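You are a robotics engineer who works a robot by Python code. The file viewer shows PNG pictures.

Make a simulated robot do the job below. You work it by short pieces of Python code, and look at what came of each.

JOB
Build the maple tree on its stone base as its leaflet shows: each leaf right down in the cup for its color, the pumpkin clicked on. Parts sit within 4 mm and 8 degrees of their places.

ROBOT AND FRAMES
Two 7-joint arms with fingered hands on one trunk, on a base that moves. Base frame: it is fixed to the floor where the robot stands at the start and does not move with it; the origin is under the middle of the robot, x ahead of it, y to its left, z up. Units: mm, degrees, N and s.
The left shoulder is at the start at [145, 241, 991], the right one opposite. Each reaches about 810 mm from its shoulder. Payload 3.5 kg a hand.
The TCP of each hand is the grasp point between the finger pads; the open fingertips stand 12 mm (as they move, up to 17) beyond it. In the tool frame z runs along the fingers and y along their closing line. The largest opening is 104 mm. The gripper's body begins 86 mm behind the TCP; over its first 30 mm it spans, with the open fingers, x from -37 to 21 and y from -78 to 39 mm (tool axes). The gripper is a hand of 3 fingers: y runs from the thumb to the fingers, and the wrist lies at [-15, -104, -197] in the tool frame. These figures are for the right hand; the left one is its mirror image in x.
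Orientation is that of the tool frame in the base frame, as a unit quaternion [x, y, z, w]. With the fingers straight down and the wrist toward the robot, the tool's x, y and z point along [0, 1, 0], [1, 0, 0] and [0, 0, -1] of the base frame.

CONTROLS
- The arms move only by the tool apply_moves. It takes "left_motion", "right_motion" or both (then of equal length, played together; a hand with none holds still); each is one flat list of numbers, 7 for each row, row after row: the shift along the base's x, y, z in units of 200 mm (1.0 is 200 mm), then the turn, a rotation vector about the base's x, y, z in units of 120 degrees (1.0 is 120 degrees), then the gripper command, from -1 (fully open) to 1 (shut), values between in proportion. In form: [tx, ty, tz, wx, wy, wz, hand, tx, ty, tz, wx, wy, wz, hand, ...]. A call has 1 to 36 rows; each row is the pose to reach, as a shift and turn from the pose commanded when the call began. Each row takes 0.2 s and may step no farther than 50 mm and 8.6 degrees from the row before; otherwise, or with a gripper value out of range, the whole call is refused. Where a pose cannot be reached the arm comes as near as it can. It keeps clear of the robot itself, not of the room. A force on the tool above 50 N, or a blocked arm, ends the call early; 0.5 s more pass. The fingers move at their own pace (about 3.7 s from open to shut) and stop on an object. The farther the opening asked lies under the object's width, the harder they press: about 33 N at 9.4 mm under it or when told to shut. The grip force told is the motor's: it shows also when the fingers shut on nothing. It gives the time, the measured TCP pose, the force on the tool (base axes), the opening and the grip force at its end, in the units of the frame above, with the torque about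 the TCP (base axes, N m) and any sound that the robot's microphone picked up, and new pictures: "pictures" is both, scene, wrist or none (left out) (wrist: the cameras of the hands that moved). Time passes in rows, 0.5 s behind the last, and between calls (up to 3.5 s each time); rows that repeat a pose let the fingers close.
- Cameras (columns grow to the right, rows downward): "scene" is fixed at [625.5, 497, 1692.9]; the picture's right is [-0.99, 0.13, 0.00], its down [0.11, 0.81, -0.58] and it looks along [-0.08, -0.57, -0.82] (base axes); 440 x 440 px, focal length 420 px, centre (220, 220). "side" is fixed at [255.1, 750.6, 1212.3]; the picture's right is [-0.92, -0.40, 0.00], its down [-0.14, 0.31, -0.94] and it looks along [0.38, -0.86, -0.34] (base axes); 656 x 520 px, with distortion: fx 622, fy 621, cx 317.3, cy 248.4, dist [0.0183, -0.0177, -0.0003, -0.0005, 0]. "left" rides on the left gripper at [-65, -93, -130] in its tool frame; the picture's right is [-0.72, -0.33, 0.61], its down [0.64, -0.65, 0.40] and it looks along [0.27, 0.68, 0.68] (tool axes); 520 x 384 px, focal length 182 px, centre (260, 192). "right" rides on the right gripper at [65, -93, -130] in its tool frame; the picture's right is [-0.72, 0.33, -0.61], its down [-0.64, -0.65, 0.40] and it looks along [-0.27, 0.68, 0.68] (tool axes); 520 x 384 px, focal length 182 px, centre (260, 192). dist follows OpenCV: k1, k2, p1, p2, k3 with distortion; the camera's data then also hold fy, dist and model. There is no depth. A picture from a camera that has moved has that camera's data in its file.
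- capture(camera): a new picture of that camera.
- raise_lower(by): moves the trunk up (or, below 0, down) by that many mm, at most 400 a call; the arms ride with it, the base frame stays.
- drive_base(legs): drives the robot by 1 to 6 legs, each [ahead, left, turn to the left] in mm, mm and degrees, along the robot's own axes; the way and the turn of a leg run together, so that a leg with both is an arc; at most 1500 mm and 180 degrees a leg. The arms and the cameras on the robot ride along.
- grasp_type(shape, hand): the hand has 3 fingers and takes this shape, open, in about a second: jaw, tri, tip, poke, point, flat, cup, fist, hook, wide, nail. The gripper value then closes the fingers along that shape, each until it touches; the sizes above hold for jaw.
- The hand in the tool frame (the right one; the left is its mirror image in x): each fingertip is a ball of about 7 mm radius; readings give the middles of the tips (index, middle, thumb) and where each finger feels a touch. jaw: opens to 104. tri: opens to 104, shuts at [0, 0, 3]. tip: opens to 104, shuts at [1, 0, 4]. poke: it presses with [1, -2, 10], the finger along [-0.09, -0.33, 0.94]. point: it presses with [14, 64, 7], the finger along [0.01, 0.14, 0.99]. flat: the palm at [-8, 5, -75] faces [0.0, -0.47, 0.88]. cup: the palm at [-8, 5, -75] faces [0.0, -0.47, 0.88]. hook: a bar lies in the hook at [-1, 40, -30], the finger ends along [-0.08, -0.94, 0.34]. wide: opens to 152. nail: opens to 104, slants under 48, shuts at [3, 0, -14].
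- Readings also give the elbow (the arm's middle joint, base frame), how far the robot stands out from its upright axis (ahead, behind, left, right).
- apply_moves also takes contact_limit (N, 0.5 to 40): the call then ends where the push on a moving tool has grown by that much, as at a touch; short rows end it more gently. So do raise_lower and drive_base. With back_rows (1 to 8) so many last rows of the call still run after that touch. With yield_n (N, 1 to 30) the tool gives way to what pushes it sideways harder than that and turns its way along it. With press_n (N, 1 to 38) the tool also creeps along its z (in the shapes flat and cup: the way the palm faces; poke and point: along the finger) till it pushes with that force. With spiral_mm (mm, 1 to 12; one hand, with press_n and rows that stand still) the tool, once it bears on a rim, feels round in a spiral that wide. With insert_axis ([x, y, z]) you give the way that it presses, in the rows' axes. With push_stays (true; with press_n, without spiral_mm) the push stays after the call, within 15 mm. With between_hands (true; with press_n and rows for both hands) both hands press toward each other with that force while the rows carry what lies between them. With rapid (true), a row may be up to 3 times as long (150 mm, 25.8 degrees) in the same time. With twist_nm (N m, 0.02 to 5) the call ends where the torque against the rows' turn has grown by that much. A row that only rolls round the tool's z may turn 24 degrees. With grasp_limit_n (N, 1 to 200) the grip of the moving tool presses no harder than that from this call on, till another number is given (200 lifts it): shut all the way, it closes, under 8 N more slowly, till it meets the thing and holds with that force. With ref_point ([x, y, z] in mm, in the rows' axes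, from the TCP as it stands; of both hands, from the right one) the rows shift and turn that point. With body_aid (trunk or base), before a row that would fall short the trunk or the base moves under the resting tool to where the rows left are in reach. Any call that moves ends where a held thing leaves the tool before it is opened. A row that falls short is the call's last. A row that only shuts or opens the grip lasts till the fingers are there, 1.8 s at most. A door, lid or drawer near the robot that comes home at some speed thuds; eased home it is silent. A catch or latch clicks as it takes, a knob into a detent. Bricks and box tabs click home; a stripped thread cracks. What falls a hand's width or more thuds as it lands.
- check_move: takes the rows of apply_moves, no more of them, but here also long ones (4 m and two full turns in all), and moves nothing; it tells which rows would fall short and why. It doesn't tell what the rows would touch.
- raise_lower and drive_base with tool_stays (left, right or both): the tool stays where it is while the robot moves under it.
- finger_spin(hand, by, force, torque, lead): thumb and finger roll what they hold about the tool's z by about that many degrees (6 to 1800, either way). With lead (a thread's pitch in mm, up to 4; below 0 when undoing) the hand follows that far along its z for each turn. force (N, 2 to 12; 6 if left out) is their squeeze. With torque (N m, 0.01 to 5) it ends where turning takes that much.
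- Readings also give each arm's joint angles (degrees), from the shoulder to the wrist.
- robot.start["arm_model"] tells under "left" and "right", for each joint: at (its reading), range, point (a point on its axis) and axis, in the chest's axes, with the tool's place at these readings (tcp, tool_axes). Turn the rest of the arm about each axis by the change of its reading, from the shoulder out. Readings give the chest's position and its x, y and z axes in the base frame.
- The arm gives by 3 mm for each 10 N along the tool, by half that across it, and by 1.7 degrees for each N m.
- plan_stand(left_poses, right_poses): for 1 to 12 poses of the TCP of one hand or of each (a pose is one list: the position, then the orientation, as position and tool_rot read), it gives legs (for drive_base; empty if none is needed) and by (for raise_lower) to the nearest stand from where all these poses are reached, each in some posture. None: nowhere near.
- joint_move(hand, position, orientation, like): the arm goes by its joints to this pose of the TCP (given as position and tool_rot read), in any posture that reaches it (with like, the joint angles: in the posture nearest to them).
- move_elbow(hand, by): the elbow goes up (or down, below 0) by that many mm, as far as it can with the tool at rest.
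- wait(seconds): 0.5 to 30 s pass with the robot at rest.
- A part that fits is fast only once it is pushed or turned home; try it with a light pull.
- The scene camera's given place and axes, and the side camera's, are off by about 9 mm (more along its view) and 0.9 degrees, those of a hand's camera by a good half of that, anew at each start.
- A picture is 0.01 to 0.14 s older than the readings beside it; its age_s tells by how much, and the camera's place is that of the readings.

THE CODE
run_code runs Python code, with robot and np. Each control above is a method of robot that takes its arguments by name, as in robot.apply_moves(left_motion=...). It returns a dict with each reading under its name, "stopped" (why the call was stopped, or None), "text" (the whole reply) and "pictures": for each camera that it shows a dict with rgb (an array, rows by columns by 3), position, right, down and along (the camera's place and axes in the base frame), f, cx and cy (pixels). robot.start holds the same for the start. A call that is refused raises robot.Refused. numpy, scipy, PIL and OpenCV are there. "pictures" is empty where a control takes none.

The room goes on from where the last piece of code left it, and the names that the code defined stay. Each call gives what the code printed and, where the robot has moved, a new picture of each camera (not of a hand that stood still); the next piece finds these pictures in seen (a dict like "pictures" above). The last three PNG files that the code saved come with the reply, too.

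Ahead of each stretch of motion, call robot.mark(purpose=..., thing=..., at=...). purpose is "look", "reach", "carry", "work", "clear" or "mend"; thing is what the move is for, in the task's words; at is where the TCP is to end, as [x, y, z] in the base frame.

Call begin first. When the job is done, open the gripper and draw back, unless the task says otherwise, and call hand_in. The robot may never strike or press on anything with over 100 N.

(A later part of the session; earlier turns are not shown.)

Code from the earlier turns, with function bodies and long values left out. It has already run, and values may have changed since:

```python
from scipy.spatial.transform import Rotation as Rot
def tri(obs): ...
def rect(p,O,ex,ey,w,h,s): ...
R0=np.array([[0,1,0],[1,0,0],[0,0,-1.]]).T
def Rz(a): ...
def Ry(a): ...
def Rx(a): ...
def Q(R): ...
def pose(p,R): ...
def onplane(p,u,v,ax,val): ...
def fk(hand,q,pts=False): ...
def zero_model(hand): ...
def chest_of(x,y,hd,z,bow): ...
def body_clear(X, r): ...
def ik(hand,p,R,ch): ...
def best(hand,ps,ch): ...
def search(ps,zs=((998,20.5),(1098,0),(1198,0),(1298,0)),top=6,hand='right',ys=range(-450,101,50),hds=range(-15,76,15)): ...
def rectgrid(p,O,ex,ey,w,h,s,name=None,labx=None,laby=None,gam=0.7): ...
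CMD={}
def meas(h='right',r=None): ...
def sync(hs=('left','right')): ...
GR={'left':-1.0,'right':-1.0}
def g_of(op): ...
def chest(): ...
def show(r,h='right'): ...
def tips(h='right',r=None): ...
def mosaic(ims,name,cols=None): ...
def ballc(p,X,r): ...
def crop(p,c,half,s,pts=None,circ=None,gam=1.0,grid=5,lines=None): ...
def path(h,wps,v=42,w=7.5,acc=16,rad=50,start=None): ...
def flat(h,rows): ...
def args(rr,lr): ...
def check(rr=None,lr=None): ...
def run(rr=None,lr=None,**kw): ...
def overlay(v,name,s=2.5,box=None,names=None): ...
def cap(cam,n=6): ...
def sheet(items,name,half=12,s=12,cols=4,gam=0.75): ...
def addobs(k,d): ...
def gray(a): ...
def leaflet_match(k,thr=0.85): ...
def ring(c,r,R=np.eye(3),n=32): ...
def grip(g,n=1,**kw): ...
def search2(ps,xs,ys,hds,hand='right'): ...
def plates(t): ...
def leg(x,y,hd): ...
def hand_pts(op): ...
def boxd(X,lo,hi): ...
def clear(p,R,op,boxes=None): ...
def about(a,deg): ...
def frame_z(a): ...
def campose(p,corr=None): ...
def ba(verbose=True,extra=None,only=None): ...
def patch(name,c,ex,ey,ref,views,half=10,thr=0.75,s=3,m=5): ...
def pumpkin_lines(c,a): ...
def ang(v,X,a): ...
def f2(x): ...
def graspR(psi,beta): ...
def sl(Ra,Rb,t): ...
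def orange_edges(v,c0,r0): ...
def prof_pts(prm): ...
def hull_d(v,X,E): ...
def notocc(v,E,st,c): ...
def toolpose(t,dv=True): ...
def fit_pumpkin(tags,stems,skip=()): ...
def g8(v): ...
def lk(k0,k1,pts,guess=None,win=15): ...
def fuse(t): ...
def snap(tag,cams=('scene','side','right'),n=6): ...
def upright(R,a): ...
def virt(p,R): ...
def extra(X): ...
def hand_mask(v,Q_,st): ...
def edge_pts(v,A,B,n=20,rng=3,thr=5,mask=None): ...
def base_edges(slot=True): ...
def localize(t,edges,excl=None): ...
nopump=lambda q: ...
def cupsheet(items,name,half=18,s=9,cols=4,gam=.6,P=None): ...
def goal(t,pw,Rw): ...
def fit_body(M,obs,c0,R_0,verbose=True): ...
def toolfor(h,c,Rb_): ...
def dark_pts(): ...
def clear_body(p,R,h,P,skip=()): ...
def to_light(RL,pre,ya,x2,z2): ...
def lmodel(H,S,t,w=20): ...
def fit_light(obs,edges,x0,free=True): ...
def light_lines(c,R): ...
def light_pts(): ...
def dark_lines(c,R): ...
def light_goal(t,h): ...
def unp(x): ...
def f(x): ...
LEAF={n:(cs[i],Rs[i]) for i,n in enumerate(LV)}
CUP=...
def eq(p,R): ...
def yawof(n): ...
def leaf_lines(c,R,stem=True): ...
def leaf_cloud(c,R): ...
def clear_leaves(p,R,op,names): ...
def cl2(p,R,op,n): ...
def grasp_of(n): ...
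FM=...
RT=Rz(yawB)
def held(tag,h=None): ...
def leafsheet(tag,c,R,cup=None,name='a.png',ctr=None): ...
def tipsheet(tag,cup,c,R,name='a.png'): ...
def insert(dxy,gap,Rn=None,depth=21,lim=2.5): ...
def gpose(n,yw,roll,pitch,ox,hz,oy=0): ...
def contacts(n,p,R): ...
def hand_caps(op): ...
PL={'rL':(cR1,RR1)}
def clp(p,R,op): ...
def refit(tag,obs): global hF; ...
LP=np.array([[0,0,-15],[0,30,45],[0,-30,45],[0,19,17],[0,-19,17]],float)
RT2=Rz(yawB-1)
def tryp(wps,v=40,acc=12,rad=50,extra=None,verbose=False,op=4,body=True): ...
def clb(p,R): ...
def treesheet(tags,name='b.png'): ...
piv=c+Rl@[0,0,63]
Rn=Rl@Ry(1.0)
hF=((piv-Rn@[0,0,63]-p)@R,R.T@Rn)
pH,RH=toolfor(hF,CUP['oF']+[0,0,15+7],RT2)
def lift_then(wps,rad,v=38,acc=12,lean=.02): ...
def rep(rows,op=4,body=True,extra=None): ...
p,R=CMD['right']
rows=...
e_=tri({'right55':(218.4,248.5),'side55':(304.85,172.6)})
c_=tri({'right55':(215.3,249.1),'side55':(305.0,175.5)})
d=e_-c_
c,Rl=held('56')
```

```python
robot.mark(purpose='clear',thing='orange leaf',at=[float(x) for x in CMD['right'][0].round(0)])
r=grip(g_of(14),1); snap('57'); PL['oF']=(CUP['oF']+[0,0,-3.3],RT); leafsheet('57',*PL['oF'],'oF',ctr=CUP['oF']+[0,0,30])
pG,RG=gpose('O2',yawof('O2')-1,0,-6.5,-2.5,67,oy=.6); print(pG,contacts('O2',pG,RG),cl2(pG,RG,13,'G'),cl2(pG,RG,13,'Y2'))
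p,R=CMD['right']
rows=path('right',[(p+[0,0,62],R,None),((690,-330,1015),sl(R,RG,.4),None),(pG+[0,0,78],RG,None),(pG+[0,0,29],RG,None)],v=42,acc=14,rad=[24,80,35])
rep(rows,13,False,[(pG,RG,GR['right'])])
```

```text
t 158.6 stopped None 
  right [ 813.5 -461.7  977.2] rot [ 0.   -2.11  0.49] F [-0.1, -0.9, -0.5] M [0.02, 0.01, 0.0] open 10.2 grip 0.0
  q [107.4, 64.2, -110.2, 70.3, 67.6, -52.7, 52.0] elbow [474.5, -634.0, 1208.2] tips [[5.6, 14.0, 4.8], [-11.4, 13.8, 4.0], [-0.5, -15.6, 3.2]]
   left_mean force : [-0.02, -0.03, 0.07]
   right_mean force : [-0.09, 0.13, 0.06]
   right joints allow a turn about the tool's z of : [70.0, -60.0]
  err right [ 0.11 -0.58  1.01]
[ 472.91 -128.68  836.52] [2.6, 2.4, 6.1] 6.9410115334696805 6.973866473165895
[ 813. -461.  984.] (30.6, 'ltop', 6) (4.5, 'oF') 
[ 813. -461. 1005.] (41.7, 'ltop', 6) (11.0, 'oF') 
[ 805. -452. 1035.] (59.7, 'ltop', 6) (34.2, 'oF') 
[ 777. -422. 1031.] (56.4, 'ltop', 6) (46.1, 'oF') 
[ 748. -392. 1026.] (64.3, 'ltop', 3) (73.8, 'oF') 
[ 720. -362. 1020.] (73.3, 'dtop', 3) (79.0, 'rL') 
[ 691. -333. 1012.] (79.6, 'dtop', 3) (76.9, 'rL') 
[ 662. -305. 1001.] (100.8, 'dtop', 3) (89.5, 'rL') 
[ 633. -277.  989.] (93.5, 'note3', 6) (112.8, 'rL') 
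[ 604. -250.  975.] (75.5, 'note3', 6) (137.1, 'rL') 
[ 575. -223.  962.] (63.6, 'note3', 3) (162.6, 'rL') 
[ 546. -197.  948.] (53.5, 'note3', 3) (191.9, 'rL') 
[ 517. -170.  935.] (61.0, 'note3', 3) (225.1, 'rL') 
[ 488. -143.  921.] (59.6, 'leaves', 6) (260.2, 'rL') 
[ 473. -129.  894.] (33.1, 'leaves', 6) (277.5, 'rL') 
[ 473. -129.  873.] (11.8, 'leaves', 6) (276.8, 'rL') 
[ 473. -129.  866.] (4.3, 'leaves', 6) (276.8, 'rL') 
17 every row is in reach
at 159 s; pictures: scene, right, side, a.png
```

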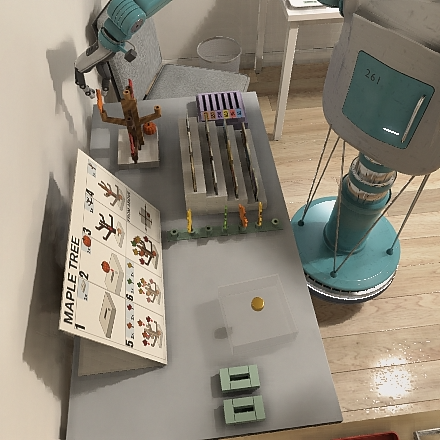

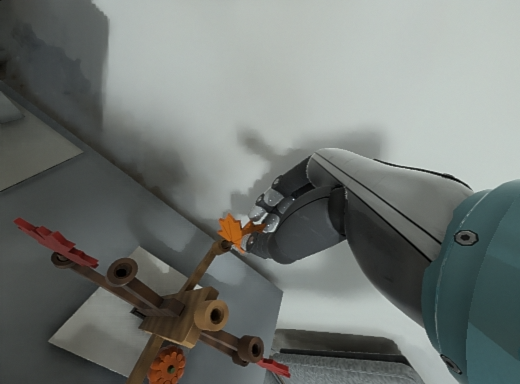

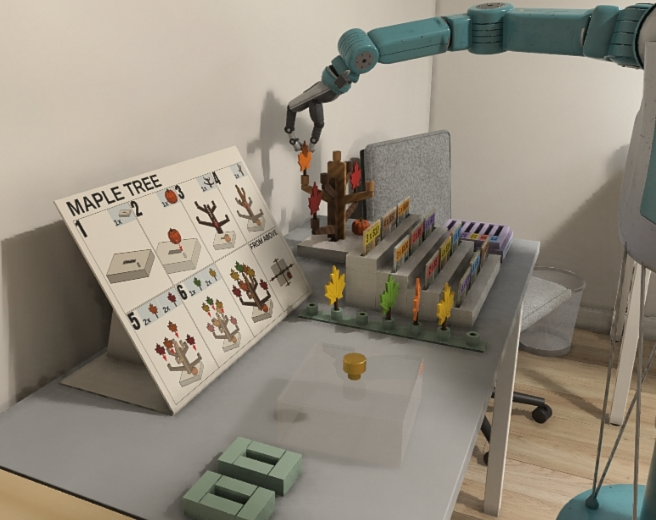

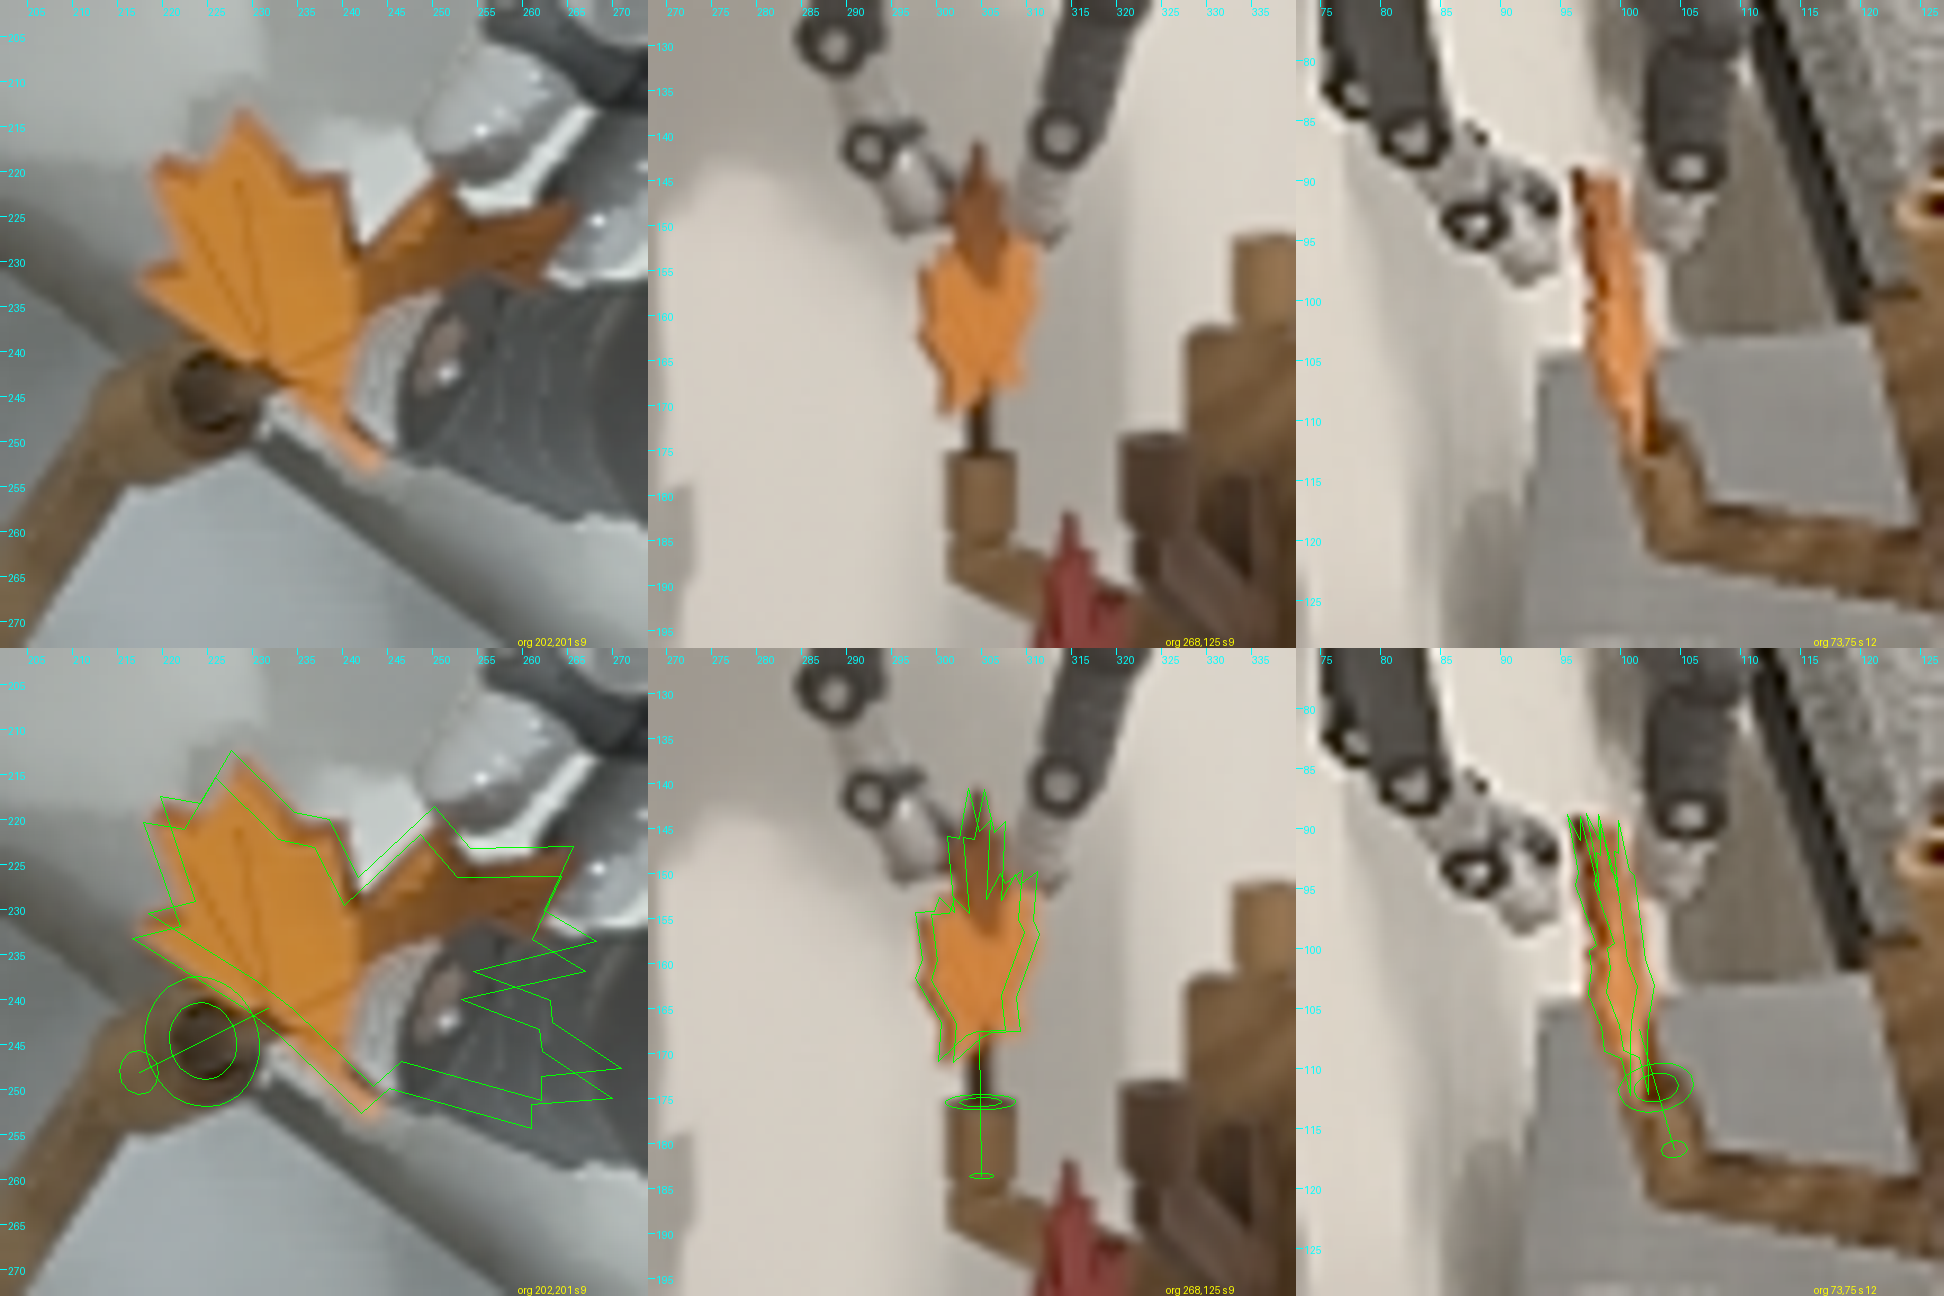

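```python
rows=path('right',[(p+[0,0,68],R,None),((690,-330,1018),sl(R,RG,.4),None),(pG+[0,0,78],RG,None),(pG+[0,0,29],RG,None)],v=42,acc=12,rad=[22,80,35])
print([q[0].round(0) for q in rows[:5]])
robot.mark(purpose='reach',thing='second orange leaf',at=[float(x) for x in pG.round(0)])
r=run(rows); snap('58'); print(toolpose('58')[0]-pG)
leafsheet('58',*LEAF['O2'],ctr=LEAF['O2'][0]+[0,0,48]); treesheet(['57','58'])
```

```text
[array([ 813., -461.,  983.]), array([ 813., -461., 1000.]), array([ 813., -461., 1029.]), array([ 790., -436., 1039.]), array([ 762., -407., 1033.])]
t 162.6 stopped None 
  right [ 473.  -128.8  865. ] rot [ 0.49 -6.33  6.33] F [0.0, -0.1, -0.4] M [-0.02, -0.02, -0.02] open 10.5 grip 0.1
  q [92.9, 16.0, -112.4, 102.0, 42.5, -91.3, 125.0] elbow [466.9, -387.9, 1157.1] tips [[5.6, 14.0, 4.8], [-11.4, 13.8, 4.0], [-0.5, -15.6, 3.2]]
   right joints allow a turn about the tool's z of : [80.0, -90.0]
  err right [ 0.09 -0.12 -0.52]
[ 0.25 -0.37 28.13]
at 163 s; pictures: scene, right, side, a.png, b.png
```

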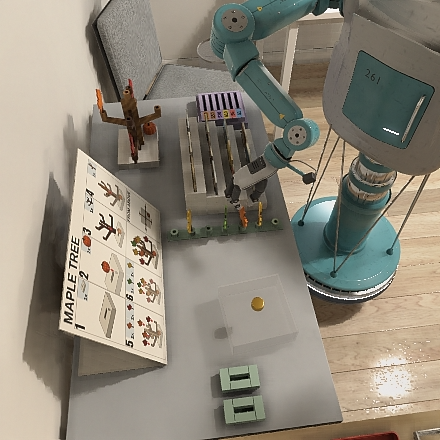

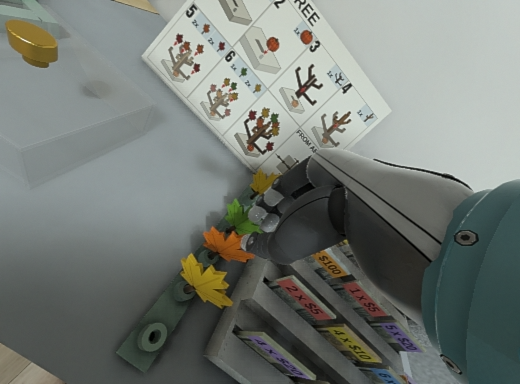

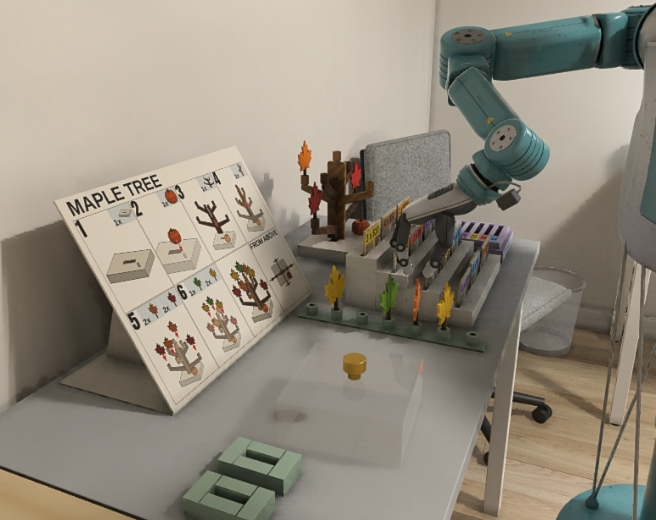

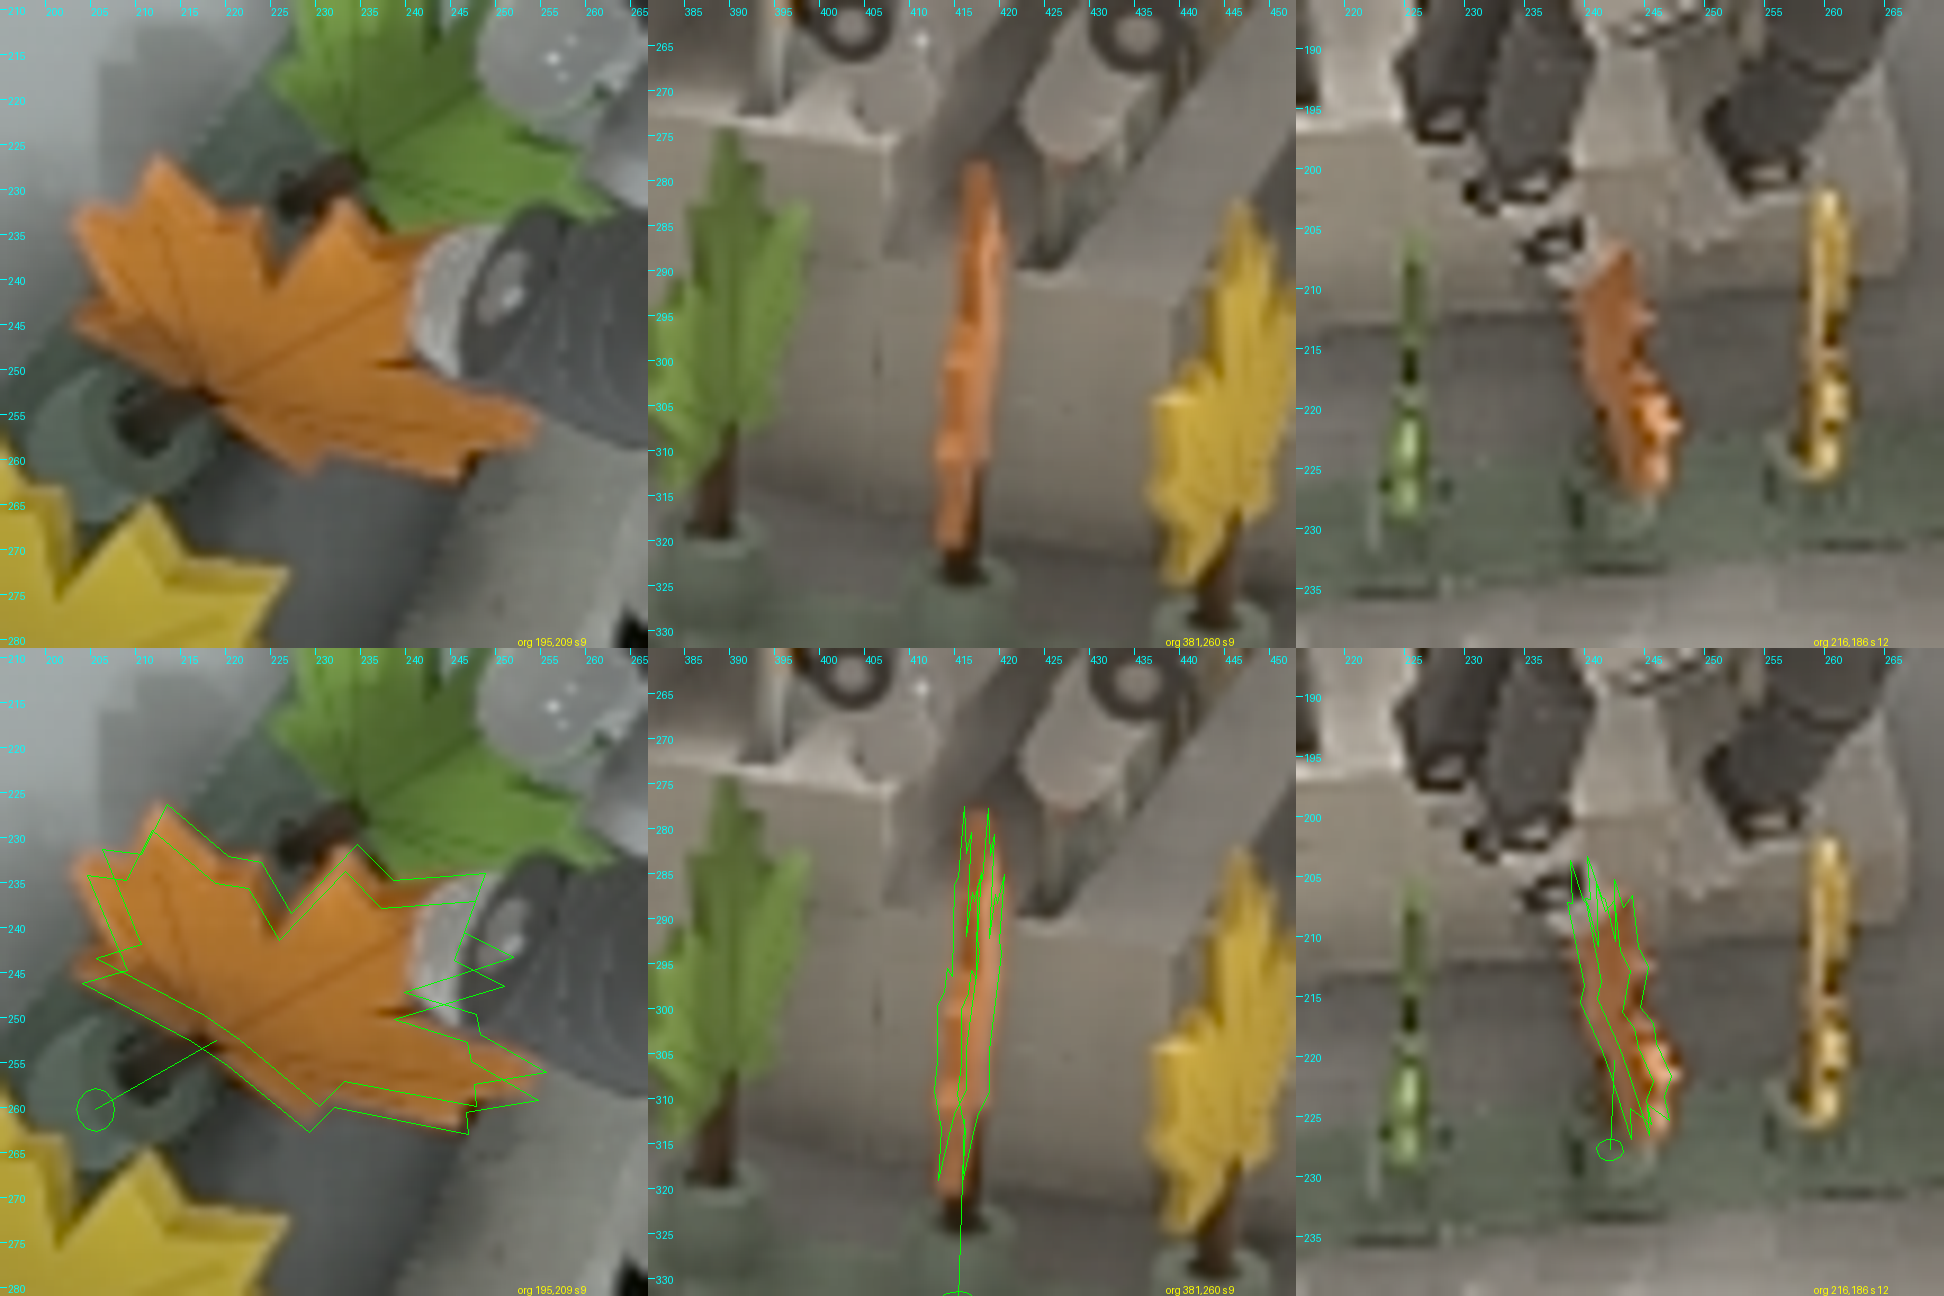

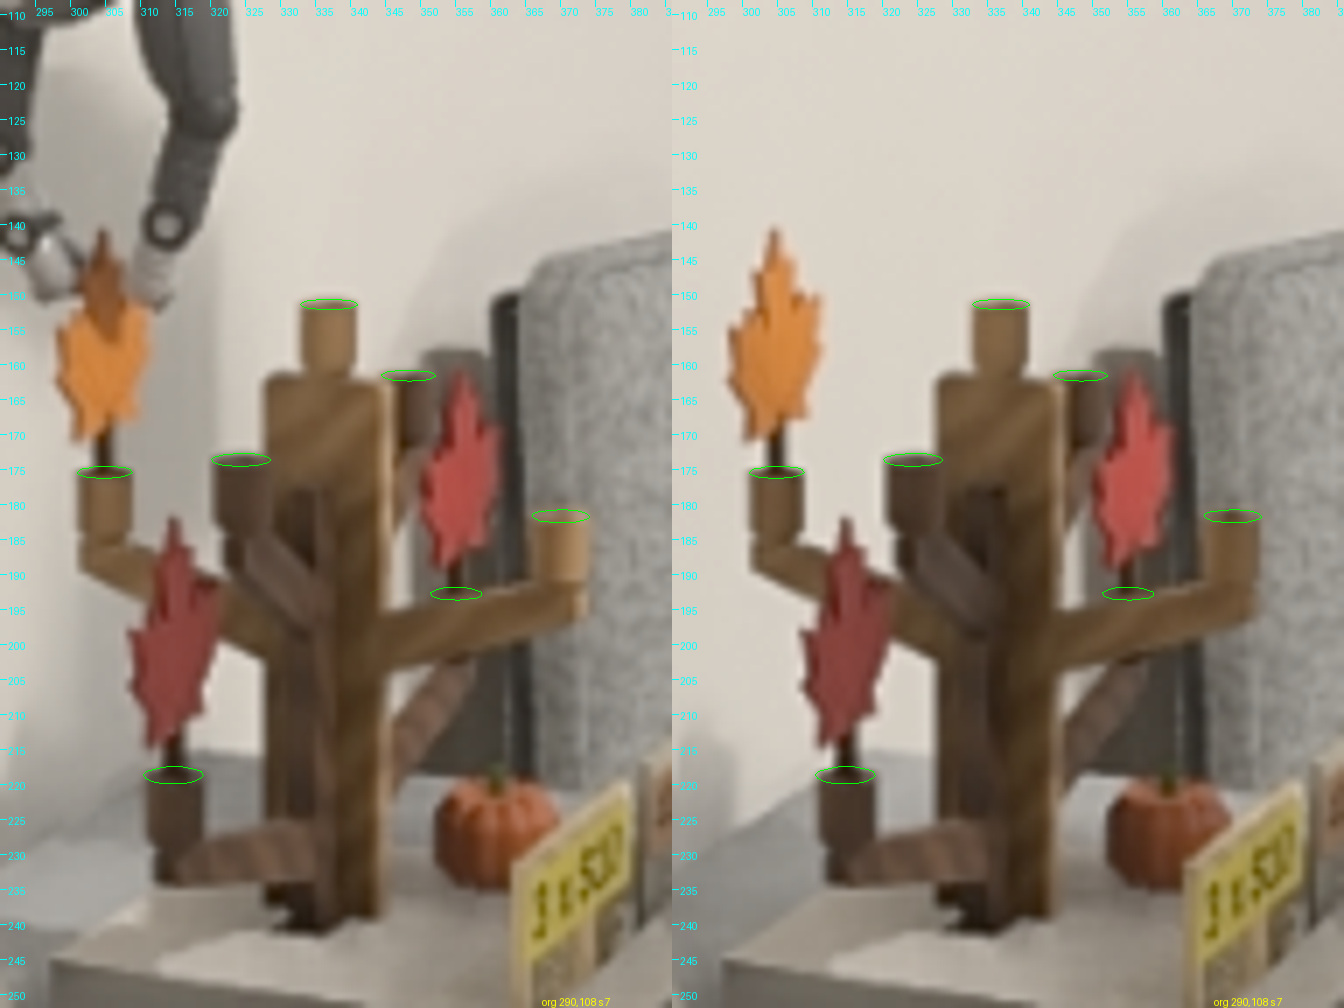

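```python
def pick(n,t0,t1,bias=(0,.6,0)):
    pc,_=goal(t0,pG+np.array(bias),RG); pc[2]=(pc[2]+pG[2]+bias[2])/2
    run(path('right',[(pc,CMD['right'][1],None)],v=14,acc=8)); print(meas()[0]-pG)
    if np.abs(meas()[0]-pG-bias).max()<2.2: grip(1.0,2,grasp_limit_n=8)
    snap(t1); p,R=toolpose(t1); print(p-pG,contacts(n,p,R))
    leafsheet(t1,*LEAF[n],ctr=LEAF[n][0]+[0,0,42])
pick('O2','58','59',bias=(-.2,.7,-.3))
```

```text
t 163.7 stopped None 
  right [ 473.  -129.2  836.1] rot [ 0.49 -6.33  6.16] F [0.2, -0.3, -0.5] M [0.01, 0.01, 0.0] open 10.5 grip 0.0
  q [90.4, 14.4, -114.9, 98.9, 40.4, -89.0, 126.7] elbow [467.0, -379.3, 1145.7] tips [[5.6, 14.0, 4.8], [-11.4, 13.8, 4.0], [-0.5, -15.6, 3.2]]
   right joints allow a turn about the tool's z of : [90.0, -90.0]
  err right [ 0.54 -1.59 -0.56]
[ 0.09 -0.52 -0.42]
t 164.8 stopped None 
  right [ 472.9 -129.1  836.3] rot [ 0.49 -6.33  6.33] F [-0.1, 0.7, 0.1] M [-0.03, 0.01, 0.01] open 0.0 grip 8.0
  q [90.4, 14.4, -114.9, 99.0, 40.3, -89.0, 126.7] elbow [467.0, -379.3, 1145.7] tips [[6.2, 7.4, 4.6], [-11.1, 7.1, 4.3], [-0.5, -6.4, 2.1]]
   left_mean force : [0.16, 0.26, -0.07]
   right_mean force : [0.13, 0.22, 0.08]
   right_touch : [[6.6, 2.3, 3.8], [-10.3, 2.7, 2.5], [0.1, -0.7, 4.0]]
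   right joints allow a turn about the tool's z of : [90.0, -90.0]
  err right [ 0.44 -1.49 -0.36]
[-0.71 -0.97 -0.68] [3.4, 1.4, 7.1]
at 165 s; pictures: scene, right, side, a.png
```

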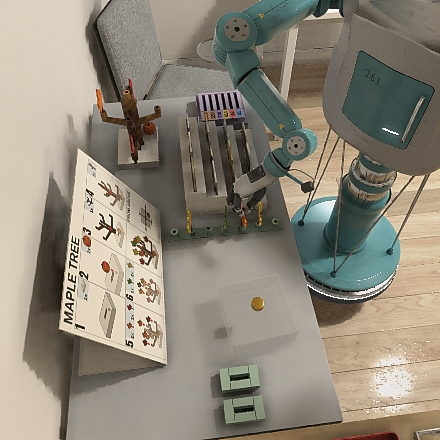

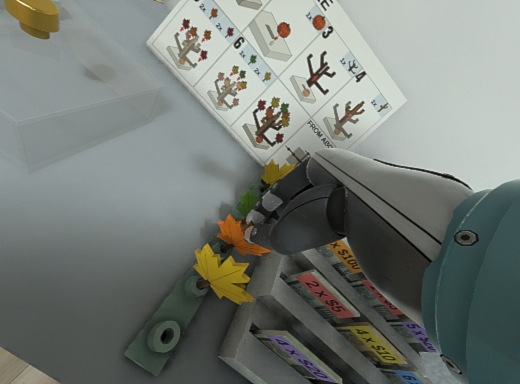

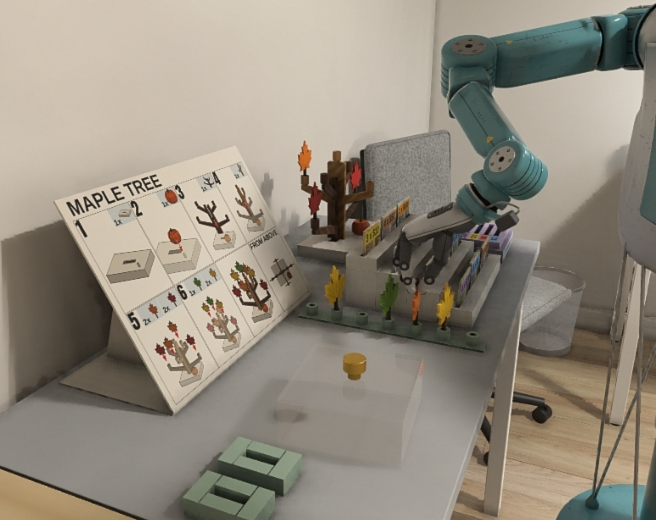

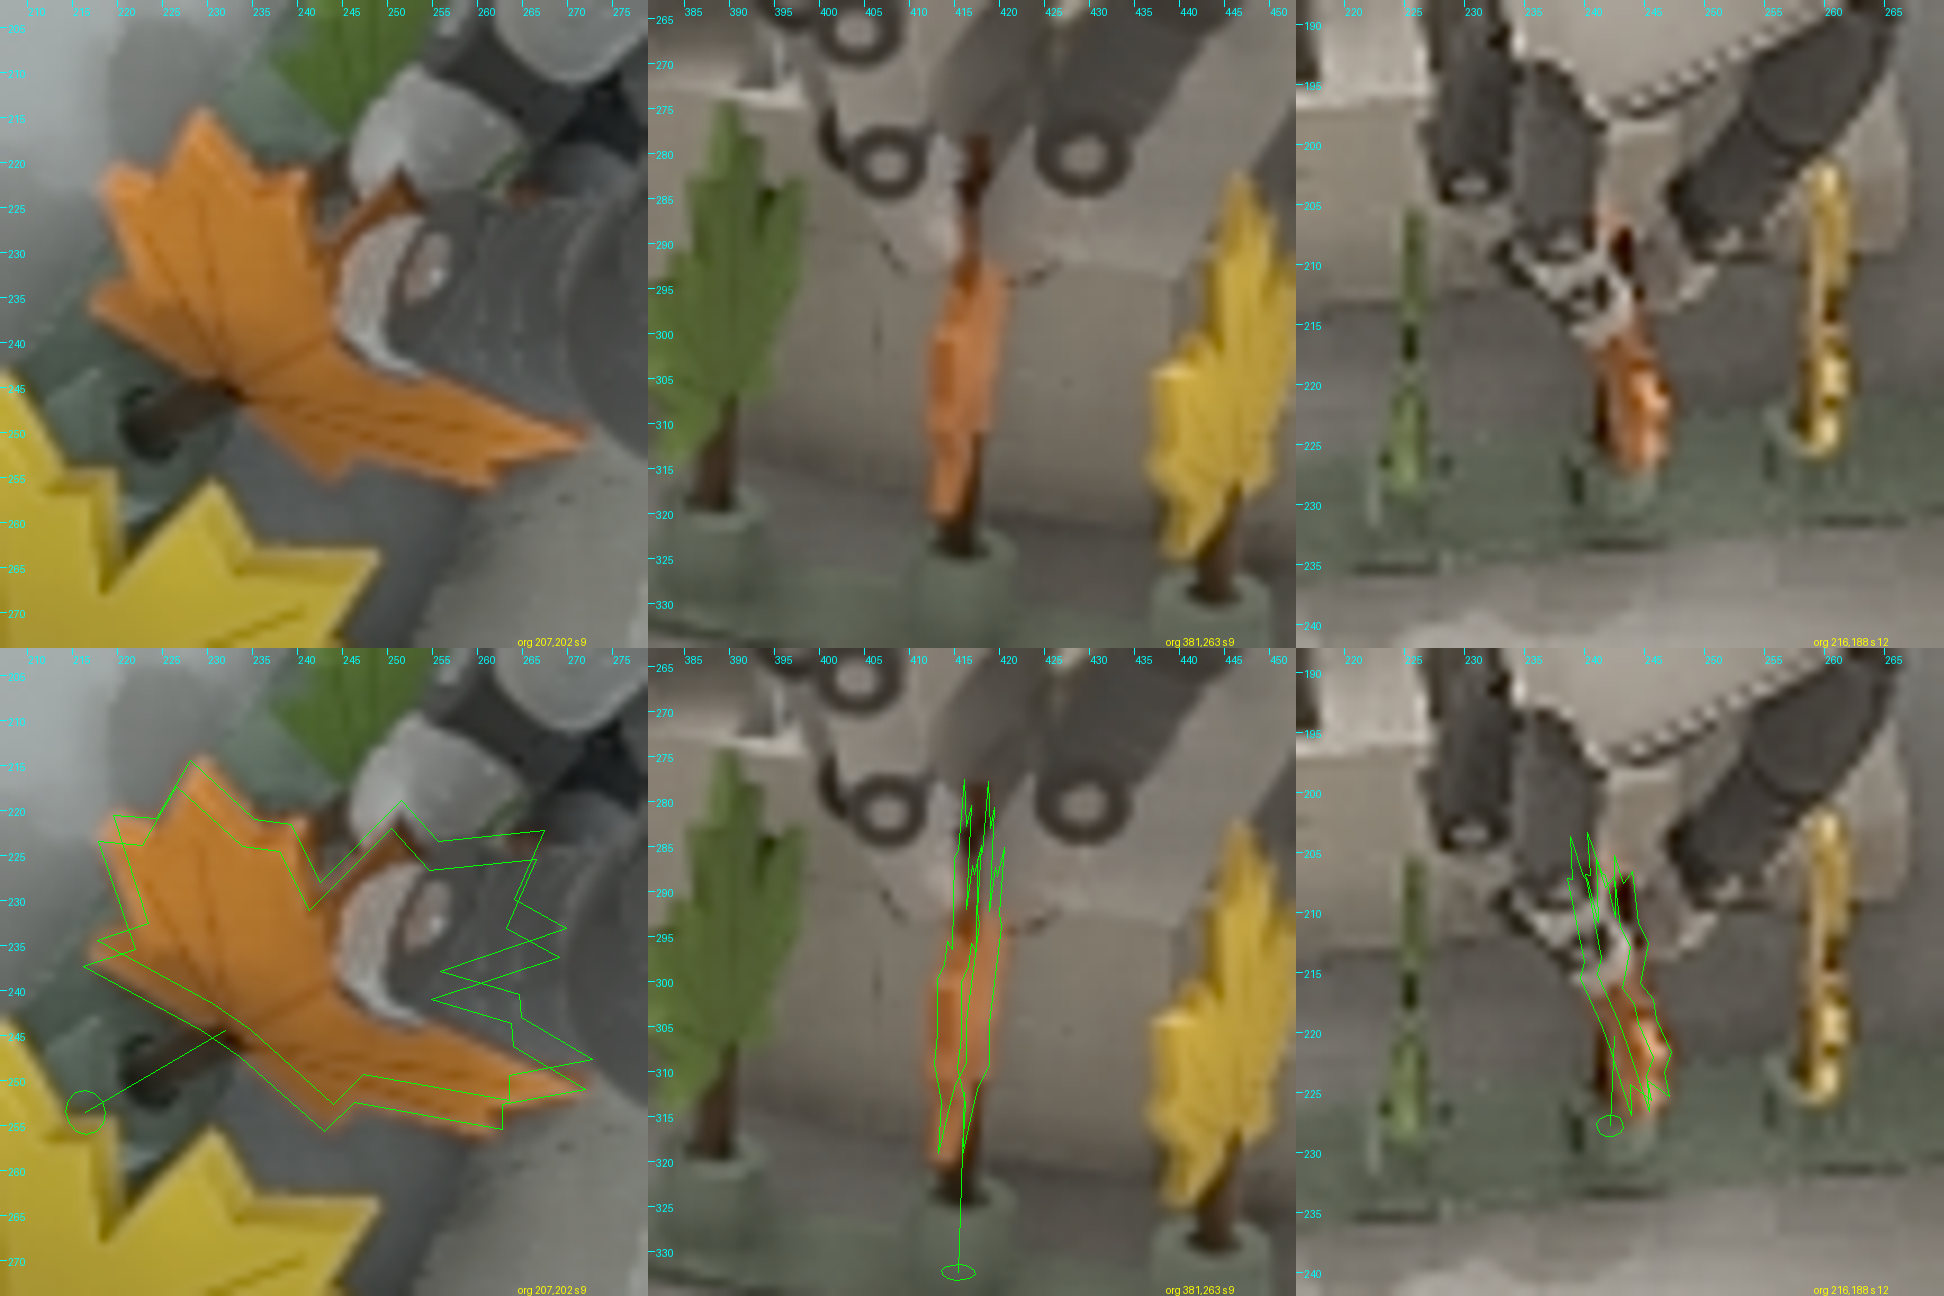

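```python
c,Rl=refit('59',{'right':{'A':(228.3,216.6),'B':(218.0,223.2),'C':(216.7,236.6),'A2':(272,251.6),'B2':(261.6,256.6),'C2':(243.8,256.3),'o':(223.3,250.3)},'side':{'tip':(417.6,277.7),'o':(415.8,323.5)}})
def settle(tag,c,Rl,dp):
    global hF
    piv=c+Rl@[0,0,63]; Rn=Rl@Ry(dp); p,R=toolpose(tag); hF=((piv-Rn@[0,0,63.6]-p)@R,R.T@Rn)
settle('59',c,Rl,-2.0)
pH,RH=toolfor(hF,CUP['oN']+[0,0,15+7],RT2); print(pH,Rot.from_matrix(RH@R0.T).as_euler('ZYX',degrees=True))
p,R=CMD['right']
rows=lift_then([(p+[2,0,135],R,None),((590,-290,1022),sl(R,RH,.6),None),(pH+[-4,14,42],RH,None),(pH,RH,None)],rad=[40,80,32],lean=0.005)
rep(rows+[(pH-[0,0,26],RH,1.0)])
```

```text
body [ 472.4  -131.89  769.71] euler zyx [ 5.57  0.73 -0.25] res [-0.9  0.   0.6 -0.3  0.2  0.3  0.2  0.2  1.  -0.1 -0.7 -0.1 -0.2 -0.2  0.   0.2  0.1  0.2]
[ 663.03 -459.1  1000.55] [-1.1  -5.08  0.34]
[ 472. -128.  840.] (-7.5, 'leaves', 6) (280.2, 'rL') ((-6.0, 'leaves'), (307.8, 'rL'))
[ 473. -128.  846.] (-7.5, 'leaves', 6) (279.9, 'rL') ((-6.0, 'leaves'), (306.6, 'rL'))
[ 473. -128.  854.] (-7.0, 'leaves', 6) (279.7, 'rL') ((-6.0, 'leaves'), (305.1, 'rL'))
[ 473. -128.  865.] (4.0, 'leaves', 6) (279.9, 'rL') ((-6.0, 'leaves'), (303.4, 'rL'))
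[ 473. -128.  883.] (22.5, 'leaves', 6) (279.8, 'rL') ((-6.0, 'leaves'), (301.2, 'rL'))
[ 473. -128.  913.] (51.9, 'leaves', 6) (282.2, 'rL') ((-6.0, 'leaves'), (299.8, 'rL'))
[ 475. -129.  949.] (88.6, 'leaves', 6) (287.2, 'rL') ((12.5, 'leaves'), (297.6, 'rL'))
[ 489. -148.  977.] (110.0, 'note2', 3) (274.3, 'rL') ((39.9, 'leaves'), (279.5, 'rL'))
[ 510. -177.  987.] (106.5, 'note3', 3) (247.5, 'rL') ((39.3, 'note2'), (250.7, 'rL'))
[ 531. -207.  996.] (104.9, 'note3', 3) (222.5, 'rL') ((42.4, 'note2'), (223.1, 'rL'))
[ 551. -236. 1005.] (108.2, 'note3', 3) (200.1, 'rL') ((38.5, 'note3'), (196.3, 'rL'))
[ 571. -266. 1013.] (114.8, 'note3', 3) (178.5, 'rL') ((38.3, 'note3'), (170.1, 'rL'))
[ 590. -298. 1021.] (121.1, 'note3', 6) (159.3, 'rL') ((45.0, 'note3'), (147.4, 'rL'))
[ 607. -330. 1027.] (127.5, 'note3', 6) (145.6, 'rL') ((54.3, 'note3'), (128.5, 'rL'))
[ 623. -363. 1032.] (121.2, 'ltop', 4) (137.4, 'rL') ((65.3, 'note3'), (115.0, 'rL'))
[ 638. -397. 1036.] (96.1, 'ltop', 3) (136.4, 'rL') ((62.3, 'larms'), (110.6, 'rL'))
[ 652. -431. 1039.] (78.4, 'ltop', 3) (139.9, 'oF') ((41.9, 'larms'), (113.5, 'rL'))
[ 661. -452. 1023.] (60.4, 'ltop', 3) (122.8, 'oF') ((22.3, 'larms'), (113.7, 'rL'))
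[ 662. -457. 1006.] (48.2, 'ltop', 0) (113.7, 'oF') ((5.7, 'larms'), (110.3, 'rL'))
[ 663. -459. 1001.] (44.2, 'ltop', 3) (110.9, 'oF') ((-0.2, 'larms'), (106.6, 'rR'))
[ 663. -459.  975.] (27.6, 'ltop', 4) (103.5, 'oF') ((-6.0, 'larms'), (97.9, 'rR'))
21 every row is in reach
at 165 s; pictures: scene, side
```

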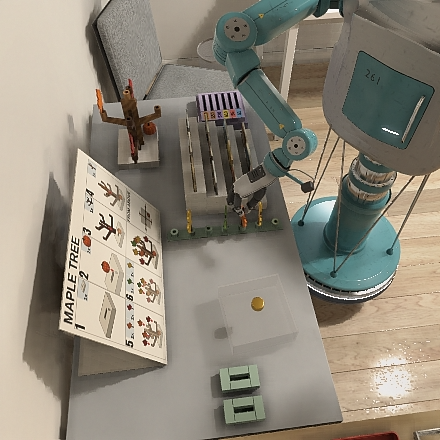

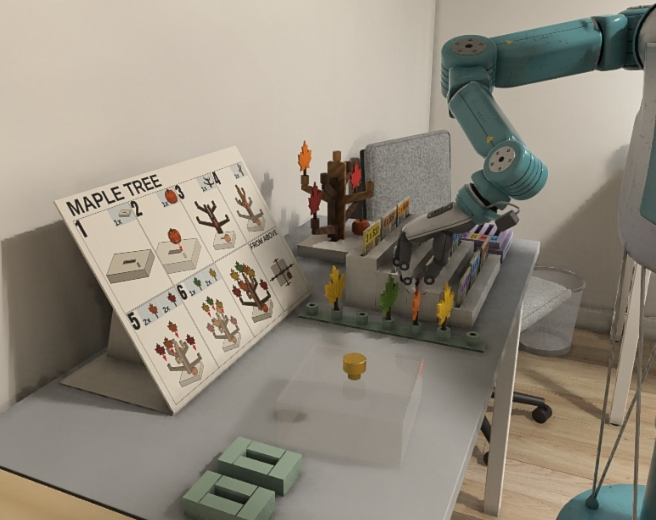

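```python
def carry(thing,cup,tag):
    robot.mark(purpose='carry',thing=thing,at=[float(x) for x in (pH-[0,0,25]).round(0)])
    run(rows); snap(tag); c,Rl=held(tag); print(c+Rl@[0,0,-15]-CUP[cup],Rot.from_matrix(Rl).as_euler('ZYX',degrees=True))
    leafsheet(tag,c,Rl,cup,ctr=c+[0,0,33]); tipsheet(tag,cup,c,Rl,'b.png')
carry('second orange leaf','oN','60')
```

```text
t 169.3 stopped None 
  right [ 662.9 -460.  1000.4] rot [ 0.49 -5.02 -1.05] F [-1.0, 0.2, -0.8] M [0.02, 0.01, -0.02] open 0.0 grip 8.3
  q [113.7, 85.2, -107.9, 118.5, 49.6, -74.1, 76.3] elbow [412.9, -724.1, 1199.3] tips [[6.2, 7.4, 4.6], [-11.1, 7.1, 4.3], [-0.5, -6.4, 2.1]]
   right_touch : [[6.4, 2.3, 2.3], [-11.5, 2.5, 3.6], [-0.8, -1.2, 2.3]]
   right joints allow a turn about the tool's z of : [120.0, -210.0]
  err right [-0.13 -0.9  -0.15]
[-0.04 -1.15  6.47] [-1.78  0.07  0.25]
right cup [214.3 252.9] end [217.5 252.1]
side cup [370.1 181.8] end [370.4 178.6]
scene cup [157.4 107.3] end [157.1 105.2]
at 169 s; pictures: scene, right, side, a.png, b.png
```

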